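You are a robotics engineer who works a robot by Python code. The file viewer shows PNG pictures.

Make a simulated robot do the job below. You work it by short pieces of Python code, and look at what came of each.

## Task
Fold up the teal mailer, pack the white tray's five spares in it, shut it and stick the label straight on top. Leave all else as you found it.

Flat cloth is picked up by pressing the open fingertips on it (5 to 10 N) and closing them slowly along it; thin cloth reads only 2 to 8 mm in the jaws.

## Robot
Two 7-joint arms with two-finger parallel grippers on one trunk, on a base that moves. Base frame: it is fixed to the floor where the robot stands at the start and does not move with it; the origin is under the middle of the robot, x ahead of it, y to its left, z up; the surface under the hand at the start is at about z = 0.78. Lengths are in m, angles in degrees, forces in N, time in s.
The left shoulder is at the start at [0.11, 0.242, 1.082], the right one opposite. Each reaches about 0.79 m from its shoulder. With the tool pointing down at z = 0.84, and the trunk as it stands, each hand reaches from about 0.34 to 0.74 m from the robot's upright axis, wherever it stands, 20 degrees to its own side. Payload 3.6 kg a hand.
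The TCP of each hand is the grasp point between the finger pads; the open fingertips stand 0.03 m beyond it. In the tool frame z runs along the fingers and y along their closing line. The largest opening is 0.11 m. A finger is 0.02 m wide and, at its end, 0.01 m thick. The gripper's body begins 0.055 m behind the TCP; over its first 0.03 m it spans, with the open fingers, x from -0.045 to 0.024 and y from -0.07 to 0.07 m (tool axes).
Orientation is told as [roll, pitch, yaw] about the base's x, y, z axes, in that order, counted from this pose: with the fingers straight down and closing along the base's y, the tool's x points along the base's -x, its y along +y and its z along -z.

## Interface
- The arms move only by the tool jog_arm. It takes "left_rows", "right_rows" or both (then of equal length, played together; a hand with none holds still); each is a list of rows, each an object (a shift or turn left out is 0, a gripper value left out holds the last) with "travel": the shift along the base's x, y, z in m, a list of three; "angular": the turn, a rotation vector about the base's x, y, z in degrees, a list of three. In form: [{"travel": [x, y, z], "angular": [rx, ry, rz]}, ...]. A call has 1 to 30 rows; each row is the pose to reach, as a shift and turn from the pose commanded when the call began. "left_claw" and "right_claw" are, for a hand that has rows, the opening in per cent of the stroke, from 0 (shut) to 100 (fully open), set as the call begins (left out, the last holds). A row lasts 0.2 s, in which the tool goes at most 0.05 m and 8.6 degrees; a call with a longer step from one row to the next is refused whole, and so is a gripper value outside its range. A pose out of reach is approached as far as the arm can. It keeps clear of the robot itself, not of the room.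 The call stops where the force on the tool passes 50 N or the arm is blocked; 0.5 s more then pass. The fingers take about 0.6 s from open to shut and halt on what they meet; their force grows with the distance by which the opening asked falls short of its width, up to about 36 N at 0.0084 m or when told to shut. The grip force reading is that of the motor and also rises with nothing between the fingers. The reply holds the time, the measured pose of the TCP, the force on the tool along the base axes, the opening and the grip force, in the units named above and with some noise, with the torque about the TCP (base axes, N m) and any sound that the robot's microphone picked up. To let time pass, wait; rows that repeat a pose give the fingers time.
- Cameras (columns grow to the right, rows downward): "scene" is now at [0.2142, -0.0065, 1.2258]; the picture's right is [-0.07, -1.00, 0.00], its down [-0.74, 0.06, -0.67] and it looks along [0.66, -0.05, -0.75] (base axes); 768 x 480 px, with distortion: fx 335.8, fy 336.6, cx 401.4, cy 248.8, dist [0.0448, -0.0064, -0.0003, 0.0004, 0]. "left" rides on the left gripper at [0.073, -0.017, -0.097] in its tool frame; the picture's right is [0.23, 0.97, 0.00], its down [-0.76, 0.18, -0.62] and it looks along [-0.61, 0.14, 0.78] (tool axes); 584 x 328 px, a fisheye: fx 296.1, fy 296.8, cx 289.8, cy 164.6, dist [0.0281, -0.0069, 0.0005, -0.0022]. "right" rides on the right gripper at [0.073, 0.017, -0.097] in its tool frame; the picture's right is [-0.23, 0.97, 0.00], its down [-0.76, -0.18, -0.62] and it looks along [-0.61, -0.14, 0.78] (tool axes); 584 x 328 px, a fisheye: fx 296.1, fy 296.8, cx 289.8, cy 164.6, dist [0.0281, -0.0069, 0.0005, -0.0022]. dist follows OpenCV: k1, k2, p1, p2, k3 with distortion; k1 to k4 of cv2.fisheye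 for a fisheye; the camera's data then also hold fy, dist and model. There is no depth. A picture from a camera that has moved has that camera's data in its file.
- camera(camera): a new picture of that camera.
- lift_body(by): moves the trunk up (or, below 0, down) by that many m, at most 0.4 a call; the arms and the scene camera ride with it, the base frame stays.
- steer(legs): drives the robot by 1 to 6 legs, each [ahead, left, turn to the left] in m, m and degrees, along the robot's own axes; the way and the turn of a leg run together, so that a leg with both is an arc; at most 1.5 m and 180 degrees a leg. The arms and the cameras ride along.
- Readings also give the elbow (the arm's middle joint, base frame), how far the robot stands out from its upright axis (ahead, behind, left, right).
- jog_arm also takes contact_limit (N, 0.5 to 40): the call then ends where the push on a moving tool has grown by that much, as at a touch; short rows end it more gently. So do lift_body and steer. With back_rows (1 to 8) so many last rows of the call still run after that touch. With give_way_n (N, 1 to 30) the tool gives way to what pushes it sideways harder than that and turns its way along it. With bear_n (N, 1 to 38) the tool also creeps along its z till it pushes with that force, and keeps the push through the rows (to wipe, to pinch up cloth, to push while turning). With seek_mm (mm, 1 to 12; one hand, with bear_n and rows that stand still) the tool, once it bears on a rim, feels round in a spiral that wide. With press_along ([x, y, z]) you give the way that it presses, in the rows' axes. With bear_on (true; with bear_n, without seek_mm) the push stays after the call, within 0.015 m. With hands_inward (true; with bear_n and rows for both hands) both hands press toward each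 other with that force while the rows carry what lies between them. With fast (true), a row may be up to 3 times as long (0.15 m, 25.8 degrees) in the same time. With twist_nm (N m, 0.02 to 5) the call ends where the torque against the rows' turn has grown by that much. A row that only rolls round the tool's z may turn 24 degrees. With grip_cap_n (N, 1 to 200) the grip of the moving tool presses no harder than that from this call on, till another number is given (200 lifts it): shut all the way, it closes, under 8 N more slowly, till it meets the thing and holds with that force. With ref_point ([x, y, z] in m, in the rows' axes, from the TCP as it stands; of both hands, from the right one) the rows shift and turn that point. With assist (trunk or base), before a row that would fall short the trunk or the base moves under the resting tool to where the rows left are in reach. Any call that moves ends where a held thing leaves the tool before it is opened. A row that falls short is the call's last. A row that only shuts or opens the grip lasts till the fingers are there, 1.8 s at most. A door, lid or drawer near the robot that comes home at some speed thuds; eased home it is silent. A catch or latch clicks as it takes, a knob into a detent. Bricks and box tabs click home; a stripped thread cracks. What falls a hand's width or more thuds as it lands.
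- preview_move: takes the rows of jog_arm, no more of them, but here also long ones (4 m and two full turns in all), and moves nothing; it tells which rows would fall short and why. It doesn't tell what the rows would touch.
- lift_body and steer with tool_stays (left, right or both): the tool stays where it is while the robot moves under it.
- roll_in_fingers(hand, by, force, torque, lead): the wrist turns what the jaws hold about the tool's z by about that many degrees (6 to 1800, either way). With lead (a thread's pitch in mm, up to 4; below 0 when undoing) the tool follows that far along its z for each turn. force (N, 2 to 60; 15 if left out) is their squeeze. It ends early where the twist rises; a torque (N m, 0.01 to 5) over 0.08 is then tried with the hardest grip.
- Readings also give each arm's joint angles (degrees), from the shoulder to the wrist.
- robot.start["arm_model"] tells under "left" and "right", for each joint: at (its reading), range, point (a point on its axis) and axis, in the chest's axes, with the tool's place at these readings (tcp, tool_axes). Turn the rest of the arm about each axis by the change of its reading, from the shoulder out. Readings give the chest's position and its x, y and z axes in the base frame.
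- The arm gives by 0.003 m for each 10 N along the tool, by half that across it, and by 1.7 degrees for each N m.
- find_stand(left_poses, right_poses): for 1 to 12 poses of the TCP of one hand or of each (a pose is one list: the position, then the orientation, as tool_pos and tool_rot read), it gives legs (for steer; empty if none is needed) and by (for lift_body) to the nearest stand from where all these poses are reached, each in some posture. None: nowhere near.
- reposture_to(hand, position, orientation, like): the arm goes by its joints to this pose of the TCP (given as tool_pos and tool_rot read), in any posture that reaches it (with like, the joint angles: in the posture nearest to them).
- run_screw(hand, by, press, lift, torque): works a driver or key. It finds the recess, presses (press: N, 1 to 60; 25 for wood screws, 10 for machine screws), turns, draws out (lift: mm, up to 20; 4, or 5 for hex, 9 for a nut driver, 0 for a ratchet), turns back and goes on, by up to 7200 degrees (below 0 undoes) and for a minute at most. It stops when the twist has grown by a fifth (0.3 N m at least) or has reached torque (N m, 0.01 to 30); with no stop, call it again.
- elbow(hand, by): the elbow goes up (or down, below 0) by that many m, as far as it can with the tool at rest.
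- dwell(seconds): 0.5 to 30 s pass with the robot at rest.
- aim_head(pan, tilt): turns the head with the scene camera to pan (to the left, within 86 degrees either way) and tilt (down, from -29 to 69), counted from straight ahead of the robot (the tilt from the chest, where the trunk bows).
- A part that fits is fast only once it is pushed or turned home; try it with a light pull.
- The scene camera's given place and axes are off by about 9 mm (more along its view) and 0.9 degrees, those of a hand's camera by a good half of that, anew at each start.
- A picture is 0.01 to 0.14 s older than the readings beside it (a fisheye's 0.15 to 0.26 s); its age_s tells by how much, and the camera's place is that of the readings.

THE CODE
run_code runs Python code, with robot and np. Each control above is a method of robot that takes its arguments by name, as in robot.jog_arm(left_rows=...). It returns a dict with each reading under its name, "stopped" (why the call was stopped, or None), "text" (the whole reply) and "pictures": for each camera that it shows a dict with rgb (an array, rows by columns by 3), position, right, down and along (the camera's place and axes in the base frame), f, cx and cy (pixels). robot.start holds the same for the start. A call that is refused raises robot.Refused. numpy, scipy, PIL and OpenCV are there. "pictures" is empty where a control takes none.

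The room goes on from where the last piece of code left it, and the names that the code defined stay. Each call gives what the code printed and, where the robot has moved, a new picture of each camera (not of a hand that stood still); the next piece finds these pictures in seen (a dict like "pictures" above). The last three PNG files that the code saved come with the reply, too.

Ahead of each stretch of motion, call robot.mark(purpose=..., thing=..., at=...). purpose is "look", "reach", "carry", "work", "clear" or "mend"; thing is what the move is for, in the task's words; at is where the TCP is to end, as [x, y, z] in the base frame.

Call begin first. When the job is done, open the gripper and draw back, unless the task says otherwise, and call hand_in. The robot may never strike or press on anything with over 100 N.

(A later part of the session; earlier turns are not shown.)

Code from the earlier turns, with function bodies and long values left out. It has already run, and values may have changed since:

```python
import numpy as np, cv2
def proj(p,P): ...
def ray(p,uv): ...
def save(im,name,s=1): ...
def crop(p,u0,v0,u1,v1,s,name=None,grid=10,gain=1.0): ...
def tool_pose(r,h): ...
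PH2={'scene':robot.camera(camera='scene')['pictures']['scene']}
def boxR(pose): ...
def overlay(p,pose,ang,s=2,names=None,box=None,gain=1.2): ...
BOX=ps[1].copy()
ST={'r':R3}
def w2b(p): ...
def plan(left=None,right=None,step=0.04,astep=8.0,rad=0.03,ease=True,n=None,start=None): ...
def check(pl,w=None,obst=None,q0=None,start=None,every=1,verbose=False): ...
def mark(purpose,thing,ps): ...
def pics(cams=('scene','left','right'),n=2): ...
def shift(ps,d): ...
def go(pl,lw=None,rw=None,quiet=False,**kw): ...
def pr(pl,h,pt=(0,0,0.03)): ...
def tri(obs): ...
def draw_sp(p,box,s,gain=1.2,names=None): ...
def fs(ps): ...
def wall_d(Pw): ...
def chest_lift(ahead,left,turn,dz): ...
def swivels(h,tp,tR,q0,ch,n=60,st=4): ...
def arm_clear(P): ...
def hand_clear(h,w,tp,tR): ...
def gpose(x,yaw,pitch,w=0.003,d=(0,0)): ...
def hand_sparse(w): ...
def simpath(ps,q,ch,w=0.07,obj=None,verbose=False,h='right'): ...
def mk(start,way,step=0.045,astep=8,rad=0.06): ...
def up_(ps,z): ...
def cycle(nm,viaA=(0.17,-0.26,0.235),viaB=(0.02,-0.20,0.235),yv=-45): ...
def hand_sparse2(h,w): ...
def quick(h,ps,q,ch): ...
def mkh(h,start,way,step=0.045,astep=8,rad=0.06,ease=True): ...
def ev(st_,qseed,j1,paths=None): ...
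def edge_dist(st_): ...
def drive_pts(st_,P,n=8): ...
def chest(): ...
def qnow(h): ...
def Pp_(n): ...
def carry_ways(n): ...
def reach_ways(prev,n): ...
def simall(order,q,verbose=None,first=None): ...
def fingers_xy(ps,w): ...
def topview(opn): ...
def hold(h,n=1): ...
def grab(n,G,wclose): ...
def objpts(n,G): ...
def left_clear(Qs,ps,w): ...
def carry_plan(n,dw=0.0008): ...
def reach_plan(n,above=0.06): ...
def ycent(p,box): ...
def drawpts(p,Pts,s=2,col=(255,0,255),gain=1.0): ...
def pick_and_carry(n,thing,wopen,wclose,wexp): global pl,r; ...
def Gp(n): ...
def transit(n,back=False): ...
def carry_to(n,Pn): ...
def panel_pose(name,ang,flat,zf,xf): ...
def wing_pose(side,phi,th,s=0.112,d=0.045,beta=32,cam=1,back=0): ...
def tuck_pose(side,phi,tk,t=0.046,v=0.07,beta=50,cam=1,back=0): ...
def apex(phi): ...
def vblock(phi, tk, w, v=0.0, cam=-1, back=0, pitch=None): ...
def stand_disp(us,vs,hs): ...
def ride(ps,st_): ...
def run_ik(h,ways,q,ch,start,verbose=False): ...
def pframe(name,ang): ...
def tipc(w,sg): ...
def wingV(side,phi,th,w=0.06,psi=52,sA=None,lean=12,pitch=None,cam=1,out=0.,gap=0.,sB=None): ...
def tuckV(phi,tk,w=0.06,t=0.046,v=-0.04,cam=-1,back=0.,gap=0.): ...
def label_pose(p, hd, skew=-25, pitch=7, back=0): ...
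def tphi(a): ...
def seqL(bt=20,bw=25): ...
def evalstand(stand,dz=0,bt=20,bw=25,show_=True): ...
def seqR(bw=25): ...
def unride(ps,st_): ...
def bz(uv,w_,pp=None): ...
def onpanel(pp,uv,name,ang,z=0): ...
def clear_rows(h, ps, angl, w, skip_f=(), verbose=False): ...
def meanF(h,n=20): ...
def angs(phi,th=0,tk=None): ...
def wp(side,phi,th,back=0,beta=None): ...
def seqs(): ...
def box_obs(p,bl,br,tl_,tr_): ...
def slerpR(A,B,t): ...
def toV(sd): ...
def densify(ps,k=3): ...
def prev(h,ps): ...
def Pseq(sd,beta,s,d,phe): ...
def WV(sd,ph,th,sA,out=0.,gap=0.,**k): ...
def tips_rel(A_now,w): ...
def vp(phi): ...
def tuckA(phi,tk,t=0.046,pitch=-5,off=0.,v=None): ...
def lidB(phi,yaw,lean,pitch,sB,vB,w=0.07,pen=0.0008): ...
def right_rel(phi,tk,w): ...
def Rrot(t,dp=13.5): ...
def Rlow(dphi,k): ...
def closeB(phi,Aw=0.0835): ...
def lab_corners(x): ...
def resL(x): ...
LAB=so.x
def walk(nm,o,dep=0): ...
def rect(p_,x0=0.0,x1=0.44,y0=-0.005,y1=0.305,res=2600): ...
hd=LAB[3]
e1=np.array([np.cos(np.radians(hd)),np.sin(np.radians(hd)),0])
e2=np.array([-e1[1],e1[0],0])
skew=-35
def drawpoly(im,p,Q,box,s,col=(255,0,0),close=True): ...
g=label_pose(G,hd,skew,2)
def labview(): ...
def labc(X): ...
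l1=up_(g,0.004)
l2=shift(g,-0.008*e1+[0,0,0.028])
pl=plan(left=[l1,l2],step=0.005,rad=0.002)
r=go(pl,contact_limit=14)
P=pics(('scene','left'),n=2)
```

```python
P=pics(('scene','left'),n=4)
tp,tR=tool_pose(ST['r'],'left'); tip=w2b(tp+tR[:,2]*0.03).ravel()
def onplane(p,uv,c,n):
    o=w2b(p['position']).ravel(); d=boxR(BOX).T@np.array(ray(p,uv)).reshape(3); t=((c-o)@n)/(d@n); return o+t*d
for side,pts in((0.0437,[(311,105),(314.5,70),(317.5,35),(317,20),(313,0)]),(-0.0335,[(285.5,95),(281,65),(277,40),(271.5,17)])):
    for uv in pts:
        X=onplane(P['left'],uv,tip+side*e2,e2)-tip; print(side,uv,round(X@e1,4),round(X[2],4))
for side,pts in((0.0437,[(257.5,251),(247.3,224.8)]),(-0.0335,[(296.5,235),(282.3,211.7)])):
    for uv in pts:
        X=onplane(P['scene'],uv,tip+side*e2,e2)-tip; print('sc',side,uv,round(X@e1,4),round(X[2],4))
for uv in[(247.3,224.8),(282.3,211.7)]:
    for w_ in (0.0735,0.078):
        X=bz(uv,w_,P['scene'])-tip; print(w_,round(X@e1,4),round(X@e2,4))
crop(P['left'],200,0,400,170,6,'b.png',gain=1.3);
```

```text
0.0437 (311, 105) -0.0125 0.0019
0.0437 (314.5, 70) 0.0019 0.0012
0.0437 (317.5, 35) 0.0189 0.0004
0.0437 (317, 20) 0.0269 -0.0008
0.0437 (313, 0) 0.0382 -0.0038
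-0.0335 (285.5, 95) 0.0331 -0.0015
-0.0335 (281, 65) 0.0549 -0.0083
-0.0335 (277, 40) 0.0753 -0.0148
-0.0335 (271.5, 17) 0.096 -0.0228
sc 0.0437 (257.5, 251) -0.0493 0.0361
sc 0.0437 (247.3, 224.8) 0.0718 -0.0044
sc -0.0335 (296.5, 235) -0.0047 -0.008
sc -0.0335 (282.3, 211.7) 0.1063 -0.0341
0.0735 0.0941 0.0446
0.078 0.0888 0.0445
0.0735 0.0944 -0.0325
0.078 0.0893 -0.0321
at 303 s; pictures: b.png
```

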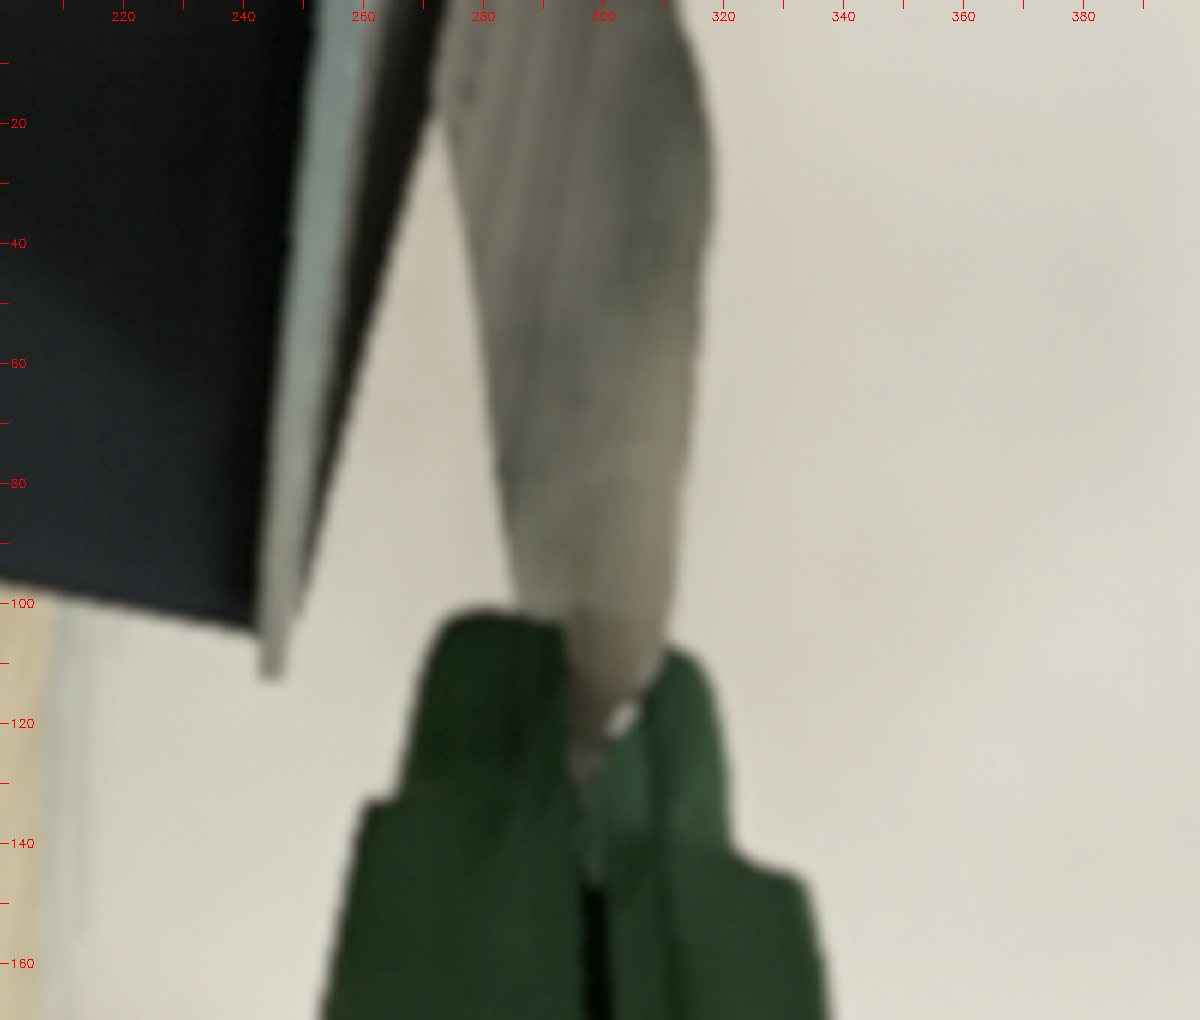

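```python
import os,glob
print([(f,os.path.getsize(f)) for f in glob.glob('*.png')])
pp=[]
for k,v in list(globals().items()):
    if isinstance(v,dict):
        if 'rgb' in v and 'position' in v: pp.append((k,v))
        else:
            for kk,vv in v.items():
                if isinstance(vv,dict) and 'rgb' in vv: pp.append((k+'.'+str(kk),vv))
for k,v in pp: print(k,v['rgb'].shape,np.round(v['position'],2),np.round(v['along'],2))
```

```text
0.66 -0.05 -0.75]
P0.right (328, 584, 3) [ 0.37 -0.19  1.05] [ 0.61 -0.14 -0.78]
P0.left (328, 584, 3) [0.43 0.14 1.01] [ 0.61  0.14 -0.78]
PH1.scene (480, 768, 3) [ 0.19 -0.07  1.25] [ 0.55 -0.61 -0.57]
p (480, 768, 3) [ 0.19 -0.15  1.38] [ 0.61  0.17 -0.77]
P.scene (480, 768, 3) [ 0.19 -0.15  1.38] [ 0.61  0.17 -0.77]
P.left (328, 584, 3) [0.42 0.25 0.87] [ 0.88 -0.45  0.13]
PH2.scene (480, 768, 3) [ 0.22 -0.24  1.25] [ 0.7  -0.43 -0.57]
P3.scene (480, 768, 3) [ 0.22 -0.17  1.22] [ 0.61  0.19 -0.77]
P3.left (328, 584, 3) [0.39 0.03 1.01] [ 0.54  0.31 -0.78]
P3.right (328, 584, 3) [ 0.43 -0.3   1.05] [ 0.62  0.04 -0.78]
pc (480, 768, 3) [ 0.22 -0.24  1.25] [ 0.7  -0.41 -0.58]
P4.scene (480, 768, 3) [ 0.22 -0.17  1.23] [ 0.61  0.2  -0.77]
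P4.left (328, 584, 3) [0.31 0.03 0.91] [ 0.37 -0.53 -0.77]
P4.right (328, 584, 3) [ 0.47 -0.11  0.91] [ 0.62 -0.11 -0.78]
P5.scene (480, 768, 3) [ 0.22 -0.17  1.23] [ 0.61  0.2  -0.77]
P5.left (328, 584, 3) [0.35 0.05 0.97] [ 0.37 -0.53 -0.76]
P5.right (328, 584, 3) [ 0.47 -0.11  0.91] [ 0.62 -0.11 -0.78]
Rr (328, 584, 3) [ 0.49 -0.24  0.99] [ 0.48  0.56 -0.67]
P6.scene (480, 768, 3) [ 0.22 -0.17  1.23] [ 0.61  0.2  -0.77]
P6.left (328, 584, 3) [0.36 0.04 0.97] [ 0.35 -0.53 -0.77]
P6.right (328, 584, 3) [ 0.47 -0.11  0.91] [ 0.62 -0.12 -0.77]
P7.scene (480, 768, 3) [ 0.22 -0.17  1.23] [ 0.61  0.2  -0.77]
P7.left (328, 584, 3) [0.33 0.03 0.94] [ 0.36 -0.53 -0.77]
P7.right (328, 584, 3) [ 0.47 -0.11  0.91] [ 0.62 -0.12 -0.77]
P8.scene (480, 768, 3) [ 0.22 -0.17  1.23] [ 0.61  0.2  -0.77]
P8.left (328, 584, 3) [0.35 0.05 0.96] [ 0.36 -0.53 -0.77]
P8.right (328, 584, 3) [ 0.47 -0.11  0.91] [ 0.62 -0.12 -0.77]
P9.scene (480, 768, 3) [ 0.22 -0.17  1.23] [ 0.61  0.2  -0.77]
P9.left (328, 584, 3) [ 0.43 -0.04  0.91] [ 0.55  0.32 -0.77]
P9.right (328, 584, 3) [ 0.45 -0.1   0.91] [ 0.04 -0.63 -0.78]
Pq.left (328, 584, 3) [0.38 0.05 0.91] [ 0.31 -0.55 -0.78]
Ptray.scene (480, 768, 3) [ 0.22 -0.17  1.23] [ 0.61  0.2  -0.77]
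Ptray.right (328, 584, 3) [ 0.6  -0.21  0.91] [ 0.61  0.08 -0.79]
Ptray2.scene (480, 768, 3) [ 0.22 -0.17  1.23] [ 0.61  0.2  -0.77]
Ptray2.left (328, 584, 3) [ 0.43 -0.04  0.91] [ 0.55  0.32 -0.77]
Ptray2.right (328, 584, 3) [ 0.45 -0.1   0.91] [ 0.04 -0.63 -0.78]
P10.scene (480, 768, 3) [ 0.22 -0.17  1.23] [ 0.61  0.2  -0.77]
P10.left (328, 584, 3) [ 0.43 -0.04  0.91] [ 0.55  0.32 -0.77]
P10.right (328, 584, 3) [ 0.49 -0.18  1.02] [ 0.04 -0.62 -0.78]
P11.scene (480, 768, 3) [ 0.22 -0.17  1.23] [ 0.61  0.2  -0.77]
P11.left (328, 584, 3) [ 0.43 -0.04  0.91] [ 0.55  0.31 -0.77]
P11.right (328, 584, 3) [ 0.61 -0.1   0.99] [-0.01 -0.64 -0.77]
P12.scene (480, 768, 3) [ 0.22 -0.17  1.23] [ 0.61  0.2  -0.77]
P12.left (328, 584, 3) [ 0.43 -0.04  0.91] [ 0.55  0.31 -0.77]
P12.right (328, 584, 3) [ 0.53 -0.12  0.98] [-0.06 -0.65 -0.76]
Sx (480, 768, 3) [ 0.22 -0.17  1.23] [ 0.61  0.2  -0.77]
Pm.left (328, 584, 3) [0.38 0.01 0.88] [ 0.81  0.36 -0.47]
Pcur.scene (480, 768, 3) [ 0.22 -0.17  1.23] [ 0.61  0.2  -0.77]
B_ (328, 584, 3) [0.27 0.07 1.15] [ 0.58  0.31 -0.76]
E_ (328, 584, 3) [0.6  0.07 1.13] [-0.05  0.4  -0.91]
G_ (480, 768, 3) [ 0.19 -0.15  1.39] [ 0.61  0.17 -0.77]
P20.scene (480, 768, 3) [ 0.22 -0.17  1.23] [ 0.61  0.19 -0.77]
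P20.left (328, 584, 3) [0.27 0.07 1.  ] [ 0.57  0.31 -0.76]
P20.right (328, 584, 3) [ 0.38 -0.26  1.02] [ 0.47 -0.44 -0.77]
P21.scene (480, 768, 3) [ 0.16 -0.18  1.38] [ 0.61  0.19 -0.77]
P21.left (328, 584, 3) [0.27 0.07 1.15] [ 0.58  0.31 -0.76]
P21.right (328, 584, 3) [ 0.39 -0.26  1.17] [ 0.46 -0.43 -0.77]
P22.scene (480, 768, 3) [ 0.31 -0.33  1.38] [ 0.36  0.53 -0.77]
P22.left (328, 584, 3) [ 0.24 -0.07  1.15] [ 0.27  0.6  -0.76]
P22.right (328, 584, 3) [ 0.54 -0.26  1.17] [ 0.63 -0.05 -0.77]
P23.scene (480, 768, 3) [ 0.31 -0.33  1.38] [ 0.36  0.53 -0.77]
P23.right (328, 584, 3) [ 0.87 -0.38  0.96] [ 0.73 -0.25 -0.63]
ps_ (480, 768, 3) [ 0.31 -0.33  1.38] [ 0.36  0.53 -0.77]
P24.scene (480, 768, 3) [ 0.31 -0.33  1.38] [ 0.36  0.53 -0.77]
P24.right (328, 584, 3) [ 0.44 -0.01  0.9 ] [ 0.77  0.06 -0.63]
P25.scene (480, 768, 3) [ 0.31 -0.34  1.39] [ 0.36  0.53 -0.77]
P25.right (328, 584, 3) [ 0.85 -0.25  0.95] [ 0.77 -0.21 -0.61]
P26.scene (480, 768, 3) [ 0.31 -0.33  1.38] [ 0.36  0.53 -0.77]
P26.right (328, 584, 3) [ 0.83 -0.43  0.97] [ 0.38 -0.5  -0.78]
P27.scene (480, 768, 3) [ 0.31 -0.33  1.38] [ 0.36  0.53 -0.77]
P27.right (328, 584, 3) [ 0.8  -0.24  0.97] [ 0.31 -0.55 -0.78]
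P28.scene (480, 768, 3) [ 0.31 -0.33  1.38] [ 0.36  0.53 -0.77]
P28.right (328, 584, 3) [ 0.78 -0.36  0.97] [ 0.5  -0.24 -0.83]
P29.scene (480, 768, 3) [ 0.31 -0.33  1.38] [ 0.36  0.53 -0.77]
P29.left (328, 584, 3) [ 0.24 -0.07  1.15] [ 0.27  0.6  -0.76]
P29.right (328, 584, 3) [ 0.42 -0.14  0.91] [ 0.62  0.05 -0.78]
A_ (480, 768, 3) [ 0.22 -0.17  1.23] [ 0.61  0.19 -0.77]
C_ (480, 768, 3) [ 0.31 -0.33  1.38] [ 0.36  0.53 -0.77]
P30.scene (480, 768, 3) [ 0.31 -0.33  1.38] [ 0.36  0.53 -0.77]
P30.right (328, 584, 3) [ 0.57 -0.25  1.14] [ 0.35 -0.29 -0.89]
P31.scene (480, 768, 3) [ 0.19 -0.15  1.38] [ 0.61  0.17 -0.77]
P31.left (328, 584, 3) [0.31 0.1  1.15] [ 0.59  0.29 -0.76]
P31.right (328, 584, 3) [ 0.45 -0.25  1.14] [ 0.08 -0.44 -0.89]
pS (480, 768, 3) [ 0.31 -0.33  1.38] [ 0.36  0.53 -0.77]
P32.scene (480, 768, 3) [ 0.19 -0.15  1.38] [ 0.61  0.17 -0.77]
P32.left (328, 584, 3) [0.57 0.13 1.17] [ 0.27 -0.75 -0.6 ]
P33.scene (480, 768, 3) [ 0.19 -0.15  1.38] [ 0.61  0.17 -0.77]
P33.left (328, 584, 3) [0.44 0.09 0.96] [ 0.71 -0.63  0.29]
P34.scene (480, 768, 3) [ 0.19 -0.15  1.39] [ 0.61  0.17 -0.77]
P34.left (328, 584, 3) [0.55 0.25 1.09] [ 0.34 -0.85 -0.4 ]
P34.right (328, 584, 3) [ 0.71 -0.2   1.16] [-0.17 -0.23 -0.96]
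P35.scene (480, 768, 3) [ 0.19 -0.15  1.38] [ 0.61  0.17 -0.77]
P35.left (328, 584, 3) [ 0.46 -0.02  1.06] [ 0.73  0.54 -0.41]
P35.right (328, 584, 3) [ 0.62 -0.17  1.12] [-0.2   0.11 -0.97]
P36.scene (480, 768, 3) [ 0.19 -0.15  1.38] [ 0.61  0.17 -0.77]
P36.left (328, 584, 3) [0.6  0.07 1.13] [-0.05  0.4  -0.91]
P36.right (328, 584, 3) [ 0.74 -0.26  1.09] [-0.58  0.58 -0.58]
P37.scene (480, 768, 3) [ 0.19 -0.15  1.39] [ 0.61  0.17 -0.77]
P37.left (328, 584, 3) [0.55 0.   1.11] [ 0.04  0.44 -0.9 ]
P37.right (328, 584, 3) [ 0.67 -0.22  1.07] [-0.53  0.59 -0.61]
P38.scene (480, 768, 3) [ 0.19 -0.15  1.39] [ 0.61  0.17 -0.77]
P38.left (328, 584, 3) [ 0.48 -0.02  1.11] [ 0.23  0.45 -0.86]
P38.right (328, 584, 3) [ 0.62 -0.23  1.09] [-0.51  0.56 -0.66]
P39.scene (480, 768, 3) [ 0.19 -0.15  1.38] [ 0.61  0.17 -0.77]
P39.left (328, 584, 3) [ 0.42 -0.04  1.07] [ 0.38  0.46 -0.8 ]
P39.right (328, 584, 3) [ 0.55 -0.25  1.05] [-0.37  0.61 -0.7 ]
P40.scene (480, 768, 3) [ 0.19 -0.15  1.38] [ 0.61  0.17 -0.77]
P40.left (328, 584, 3) [ 0.4  -0.03  1.02] [ 0.4   0.47 -0.78]
P40.right (328, 584, 3) [ 0.54 -0.26  1.01] [-0.35  0.61 -0.71]
P41.scene (480, 768, 3) [ 0.19 -0.15  1.38] [ 0.61  0.17 -0.77]
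P41.left (328, 584, 3) [0.39 0.   1.02] [ 0.64  0.25 -0.73]
P41.right (328, 584, 3) [ 0.45 -0.19  1.05] [ 0.04  0.64 -0.77]
P42.scene (480, 768, 3) [ 0.19 -0.15  1.38] [ 0.61  0.17 -0.77]
P42.left (328, 584, 3) [0.4  0.03 1.06] [ 0.64  0.24 -0.73]
P42.right (328, 584, 3) [ 0.48 -0.18  1.04] [-0.16  0.59 -0.79]
P43.scene (480, 768, 3) [ 0.19 -0.15  1.38] [ 0.61  0.17 -0.77]
P43.left (328, 584, 3) [0.4  0.03 1.06] [ 0.64  0.25 -0.73]
P43.right (328, 584, 3) [ 0.45 -0.18  1.02] [-0.01  0.63 -0.78]
P44.scene (480, 768, 3) [ 0.19 -0.15  1.38] [ 0.61  0.17 -0.77]
P44.right (328, 584, 3) [ 0.43 -0.19  0.99] [ 0.13  0.68 -0.72]
P45.scene (480, 768, 3) [ 0.19 -0.15  1.38] [ 0.61  0.17 -0.77]
P45.left (328, 584, 3) [0.4  0.03 1.06] [ 0.64  0.25 -0.73]
P45.right (328, 584, 3) [ 0.45 -0.19  0.99] [-0.08  0.62 -0.78]
P46.scene (480, 768, 3) [ 0.19 -0.15  1.38] [ 0.61  0.17 -0.77]
P46.right (328, 584, 3) [ 0.45 -0.19  0.99] [-0.07  0.62 -0.78]
F_ (328, 584, 3) [ 0.46 -0.02  1.06] [ 0.73  0.54 -0.41]
Pg.scene (480, 768, 3) [ 0.19 -0.15  1.38] [ 0.61  0.17 -0.77]
Pg.left (328, 584, 3) [0.43 0.26 0.84] [ 0.88 -0.45  0.14]
at 303 s; pictures: none, as the robot has not moved
```

```python
save(PH2['scene']['rgb'],'a.png',2)
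```

```text
at 303 s; pictures: a.png
```

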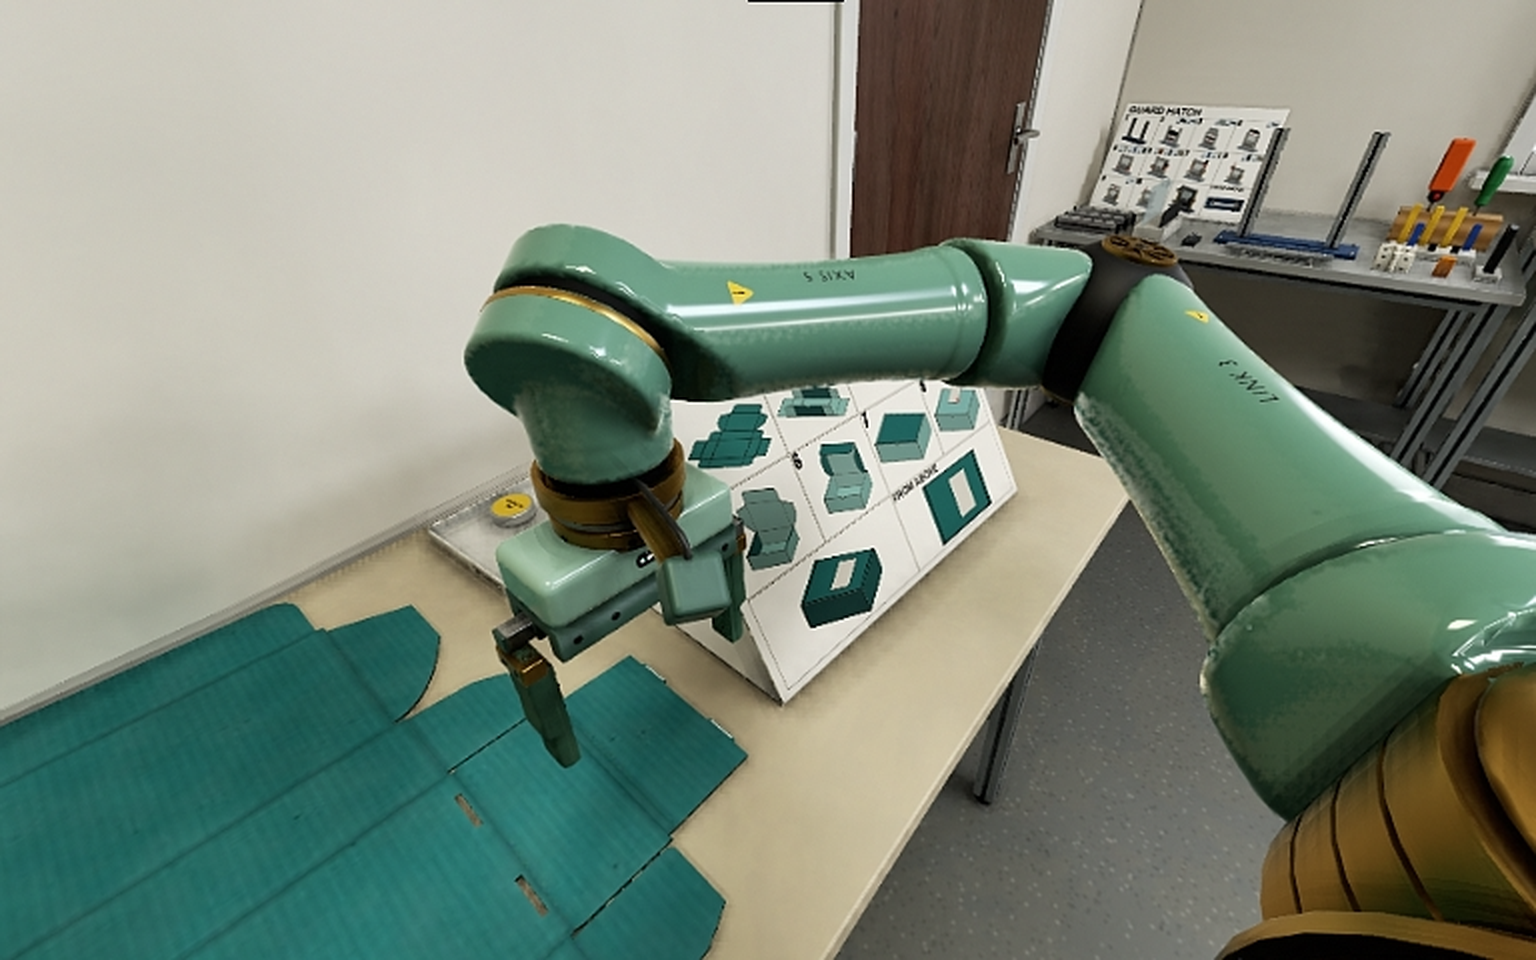

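```python
pq=PH2['scene']
a=crop(pq,440,215,510,285,12)
src=np.float32([[460.7,238.0],[485.8,224.5],[496.0,249.5],[471.0,272.7]])
dst=np.float32([[100,100],[100+256*2.5,100],[100+256*2.5,100+171*2.5],[100,100+171*2.5]])
Hm=cv2.getPerspectiveTransform(src,dst); b=cv2.warpPerspective(pq['rgb'],Hm,(840,840),flags=cv2.INTER_CUBIC)
save(np.hstack([a,b]),'a.png')
crop(P['scene'],610,280,768,345,8,'b.png');
```

```text
at 303 s; pictures: a.png, b.png
```

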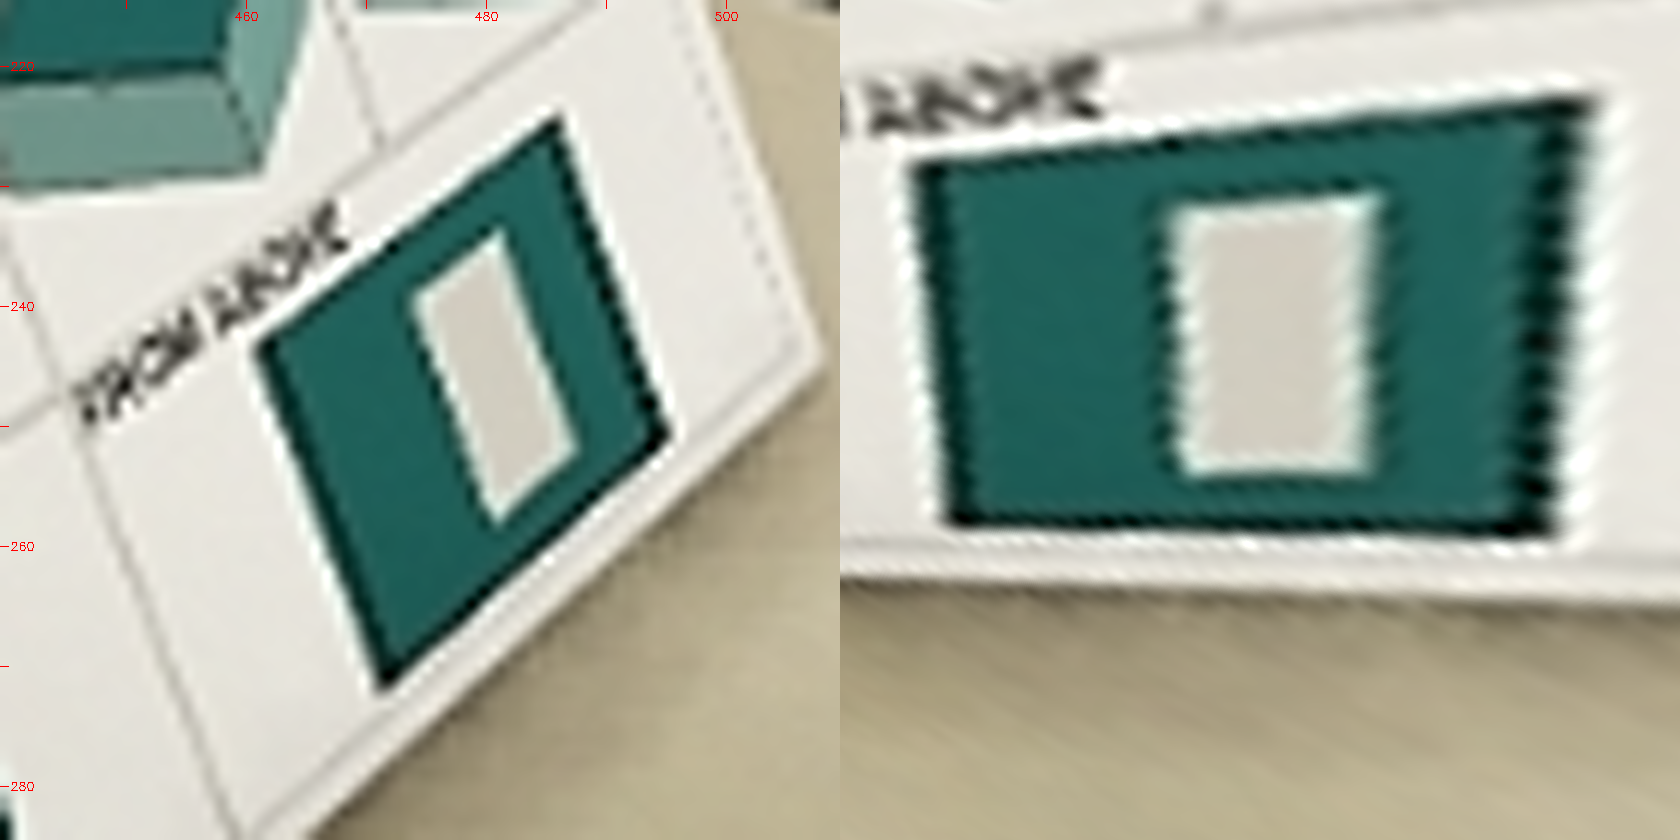

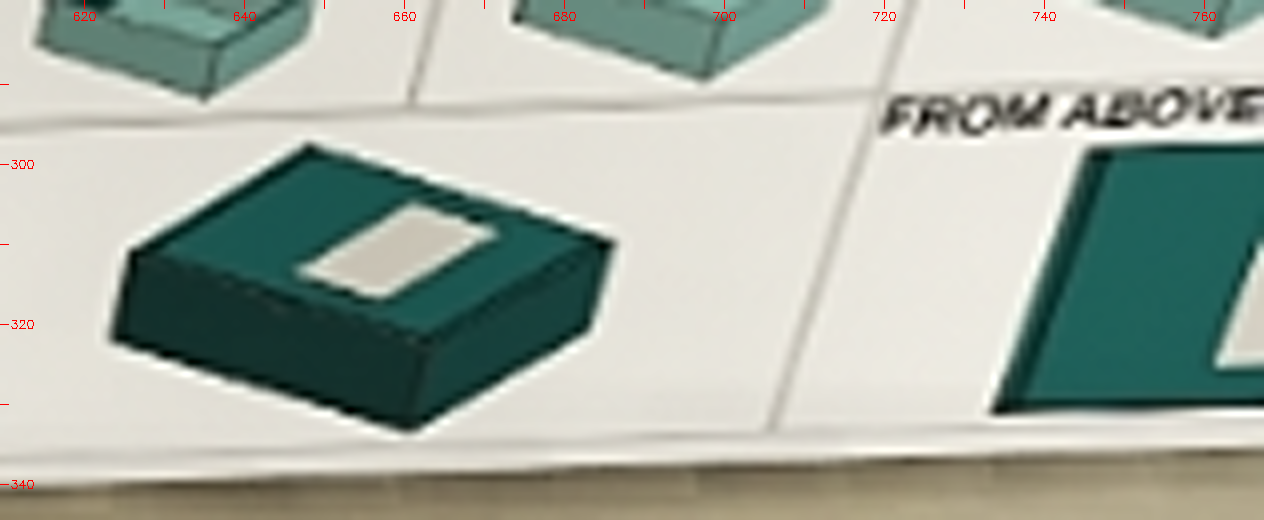

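```python
def cvt(x,y): return (440+x/12-0.5,215+y/12-0.5)
src=np.float32([cvt(250,345),cvt(560,115),cvt(675,438),cvt(382,697)])
dst=np.float32([[0.085,0.128],[0.085,-0.128],[-0.0855,-0.128],[-0.0855,0.128]])
Hm=cv2.getPerspectiveTransform(src,dst)
L_=cv2.perspectiveTransform(np.float32([[cvt(411,295),cvt(501,228),cvt(580,452),cvt(497,526)]]),Hm)[0]; print(L_.round(4),L_.mean(0))
src=np.float32([(311,143),(617,242),(428,338),(130,252)]); Hm=cv2.getPerspectiveTransform(src,dst)
L_=cv2.perspectiveTransform(np.float32([[(413,202),(498,232),(381,299),(296,272)]]),Hm)[0]; print(L_.round(4),L_.mean(0))
# box pose now
im=overlay(P['scene'],BOX,angs(0,88,88),s=7,box=(320,260,500,390)); a=crop(P['scene'],320,260,500,390,7,gain=1.4); save(a,'a.png'); save(im,'b.png')
```

```text
[[ 0.0579  0.0178]
 [ 0.0572 -0.0581]
 [-0.0578 -0.0568]
 [-0.0588  0.0169]] [-0.0003591  -0.02006642]
[[ 0.0593  0.0223]
 [ 0.0563 -0.0527]
 [-0.0556 -0.0577]
 [-0.0534  0.0178]] [ 0.00164992 -0.01758922]
at 303 s; pictures: a.png, b.png
```

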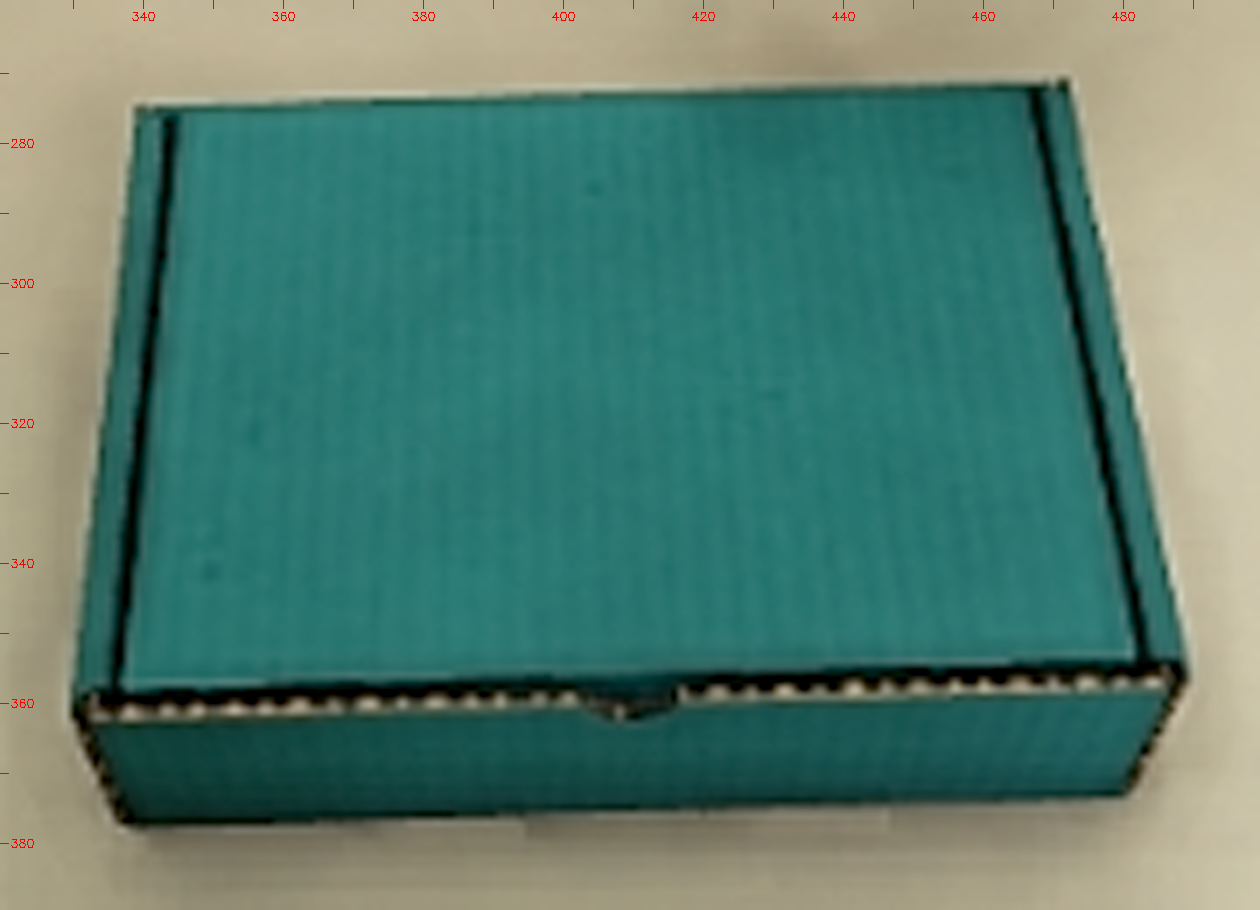

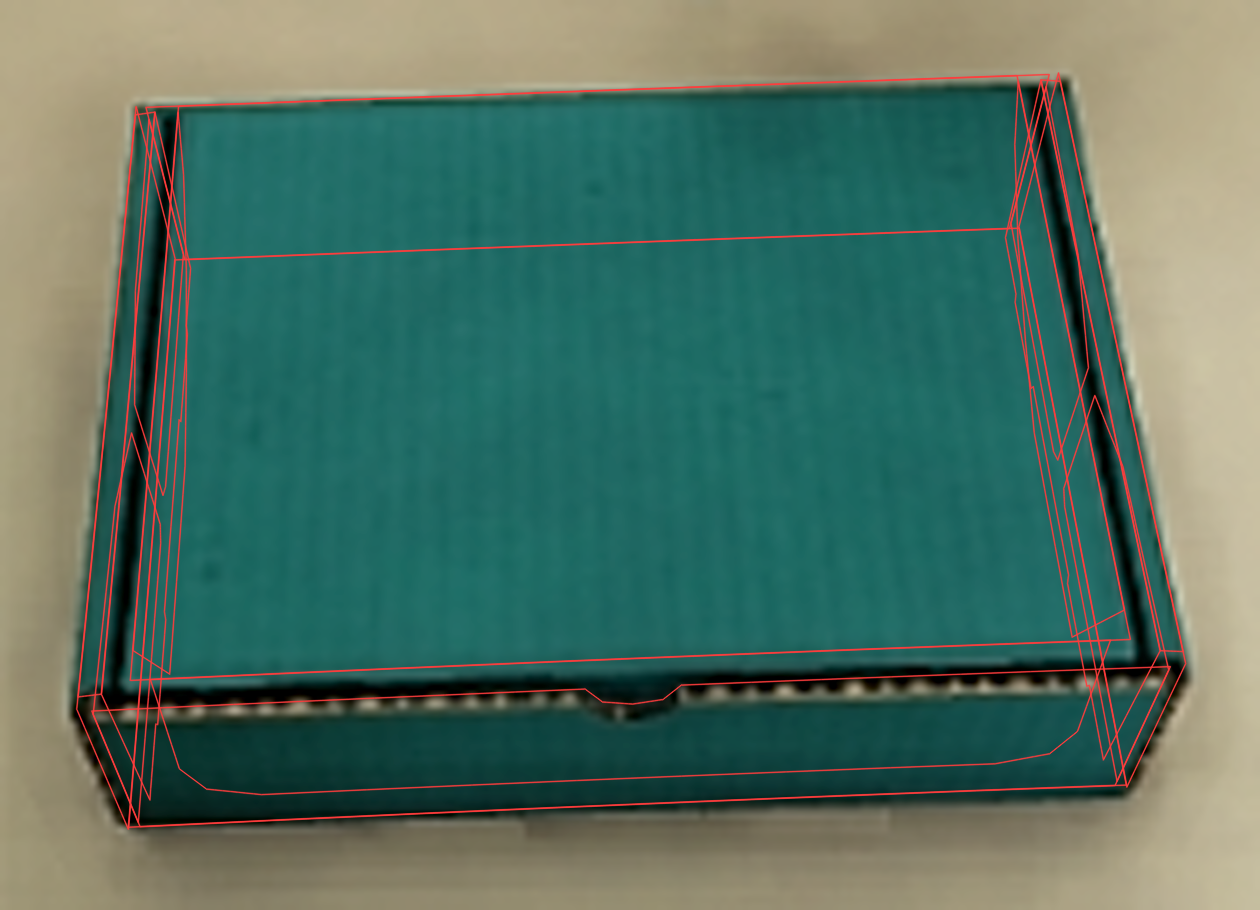

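```python
from scipy.ndimage import map_coordinates
def rectify(p,w_,u0=-0.11,u1=0.11,v0=-0.15,v1=0.15,res=0.00025,slope=0.0):
    us=np.arange(u1,u0,-res); vs=np.arange(v1,v0,-res); U,V=np.meshgrid(us,vs,indexing='ij')
    X=np.stack([U,V,w_+slope*U],-1).reshape(-1,3)@boxR(BOX).T+BOX[:3]
    uv=proj(p,X).reshape(*U.shape,2).astype(np.float32)
    return cv2.remap(p['rgb'],uv[...,0],uv[...,1],cv2.INTER_CUBIC),us,vs
def lid_heading(p):
    im,us,vs=rectify(p,0.078); g_=im.astype(float).sum(2); out={}
    for nm,vc in(('L',0.118),('R',-0.119)):
        js=np.where(abs(vs-vc)<0.006)[0]; rows=np.where((us>-0.065)&(us<0.07))[0]; pts=[]
        for i in rows:
            s=g_[i,js]; wgt=np.clip(np.percentile(s,60)-s,0,None)**2; pts.append((us[i],(vs[js]*wgt).sum()/wgt.sum()))
        pts=np.array(pts); c=np.polyfit(pts[:,0],pts[:,1],1); out[nm]=(round(np.degrees(c[0]),2),round(c[1],4))
    red=im[...,0].astype(float); cols=np.where(abs(vs)<0.105)[0]; rows=np.where(abs(us-0.085)<0.01)[0]; pts=[]
    for j in cols:
        s=red[rows,j]; hi,lo=s[:10].mean(),s[-10:].mean(); k=np.argmax(s<(hi+lo)/2); pts.append((vs[j],us[rows[k]]))
    pts=np.array(pts); c=np.polyfit(pts[:,0],pts[:,1],1); out['back']=(round(-np.degrees(c[0]),2),round(c[1],4))
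    return out,im
o,im=lid_heading(P['scene']); print(o); save(im,'a.png')
HD=-0.5
def lab_tip(uc,vc,hd_,w_):
    a=np.array([np.cos(np.radians(hd_)),np.sin(np.radians(hd_)),0]); b=np.array([-a[1],a[0],0])
    return np.array([uc,vc,w_])+(-0.0565+0.0135)*a-0.0055*b
hov=label_pose(lab_tip(0.002,-0.0195,HD,0.128),HD,skew,3)
m1=shift(label_pose(tip,hd-4,skew,2),(-0.02,-0.02,0.05))
m2=label_pose((0.01,0.08,0.15),10,skew,2)
pl=plan(left=[m1,m2,hov],rad=0.03,step=0.03)
pr(pl,'left'); check(pl); print(prev('left',pl['left'])); print(clear_rows('left',pl['left'],[angs(0,88,88)]*len(pl['left']),0.0))
```

```text
{'L': (np.float64(-0.76), np.float64(0.1169)), 'R': (np.float64(-0.46), np.float64(-0.1177)), 'back': (np.float64(-0.62), np.float64(0.0817))}
[160.7 245.7 111. ] [-89.1  -7.2 -88.3]
[149.7 233.6 134.5] [-89.1  -9.3 -88.3]
[132.3 214.3 146.7] [-89.2 -11.7 -88.3]
[112.8 192.7 147.9] [-89.3 -13.8 -88.3]
[ 93.2 171.1 148.3] [-89.3 -16.  -88.3]
[ 73.5 149.5 148.7] [-89.4 -18.1 -88.3]
[ 53.8 127.9 149.1] [-89.5 -20.3 -88.3]
[ 34.1 106.3 149.5] [-89.5 -22.4 -88.2]
[ 15.4  83.7 148.9] [-89.6 -24.6 -88.2]
[-1.000e-01  5.890e+01  1.455e+02] [-89.7 -27.1 -88. ]
[-12.9  32.8 140.1] [-89.8 -29.7 -87.7]
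[-25.7   6.7 134.6] [-89.9 -32.4 -87.4]
[-35.9 -14.2 130.2] [-90.  -34.5 -87.1]
[-41.  -24.6 128. ] [-90.  -35.5 -87. ]
14 rows {'l_ik': (-0.0, 13), 'l_low': (0.057, 0), 'r_ik': (-0.0, 13), 'board': (0.2, 13), 'hands': (0.075, 11)} {'left': [64, 20, -126, 112, -23, -98, 56]}
every row is in reach
{'fing': (0.0338, 13), 'body': (0.0046, 10)}
at 303 s; pictures: scene, a.png
```

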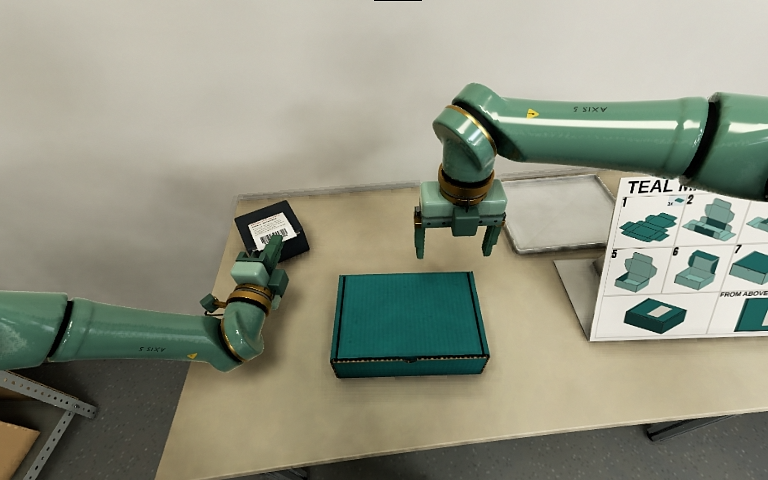

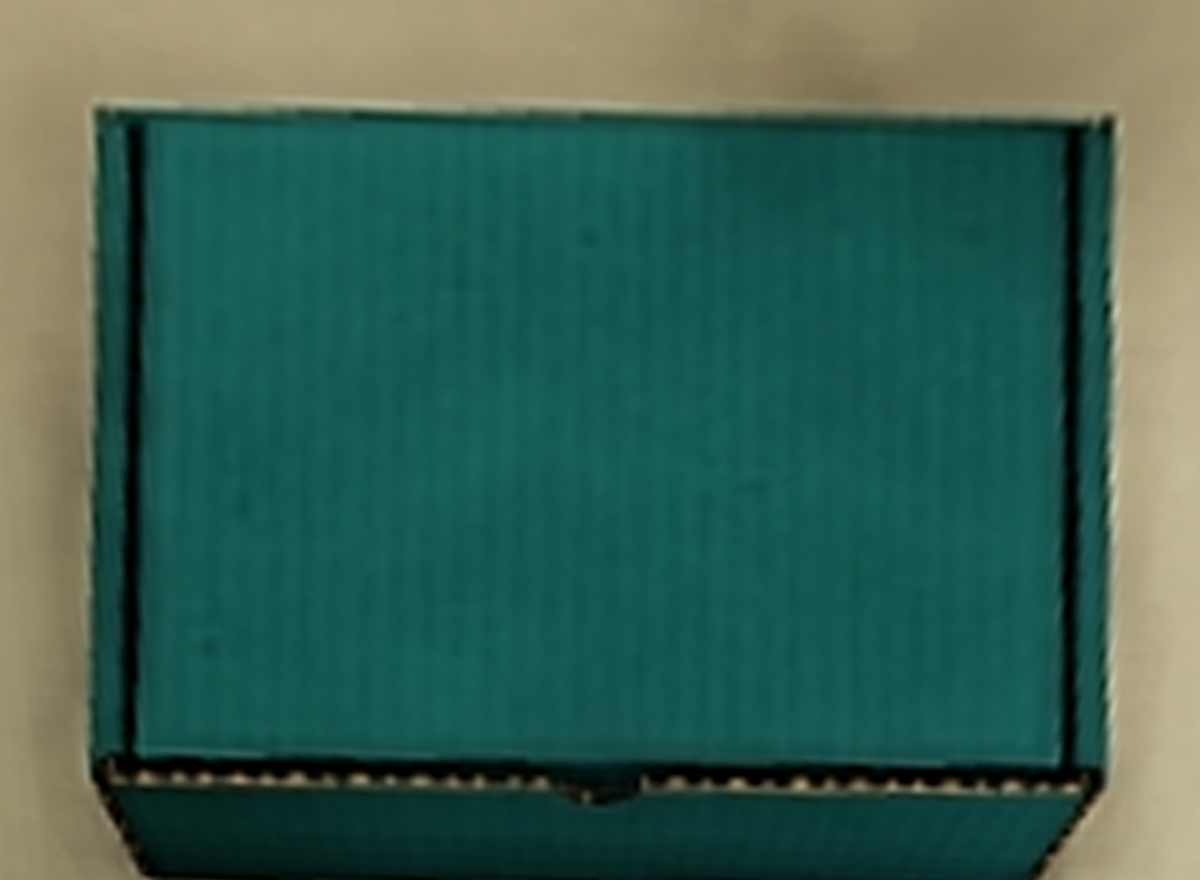

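```python
HD=-0.6
hov=label_pose(lab_tip(0.0,-0.0195,HD,0.132),HD,skew,4)
m1=shift(label_pose(tip,hd-4,skew,2),(-0.025,-0.02,0.055))
m2=label_pose((-0.025,0.055,0.158),7,skew,3)
pl=plan(left=[m1,m2,hov],rad=0.03,step=0.028)
check(pl); c=clear_rows('left',pl['left'],[angs(0,88,88)]*len(pl['left']),0.0); print(c)
if c['body'][0]>0.011 and 'every row' in prev('left',pl['left']):
    mark('carry','label',hov)
    r=go(pl)
    P=pics(n=4)
    crop(P['scene'],310,240,510,400,6,'a.png',gain=1.2); save(P['left']['rgb'],'l.png',2); save(P['right']['rgb'],'r.png',2)
```

```text
15 rows {'l_ik': (-0.0, 14), 'l_low': (0.056, 0), 'r_ik': (-0.0, 14), 'board': (0.2, 14), 'hands': (0.08, 12)} {'left': [64, 20, -126, 113, -21, -98, 56]}
{'fing': (0.0382, 14), 'body': (0.0187, 13)}
left tip [-44.4 -26.3 132.2] yaw,roll,pitch [-90.1 -35.7 -85.6] F [ 0.1 -0.6  0.3] M [-0.    0.03 -0.01] w 0.0 36.3 q [62, 22, -123, 114, -24, -95, 52]
right tip [ 49.4 -75.6 175.1] yaw,roll,pitch [-179.9   -0.2    0.2] F [ 0.2 -0.3  0.4] M [ 0.02 -0.01  0.01] w 0.0964 0.1 q [94, 21, -98, 88, -121, 98, 35]
None | time_s: 306.8 ; left joints allow a turn about the tool's z of: [250.0, -310.0] ; stops so far: 1, the hardest at 57 N
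at 307 s; pictures: scene, left, a.png, l.png, r.png
```

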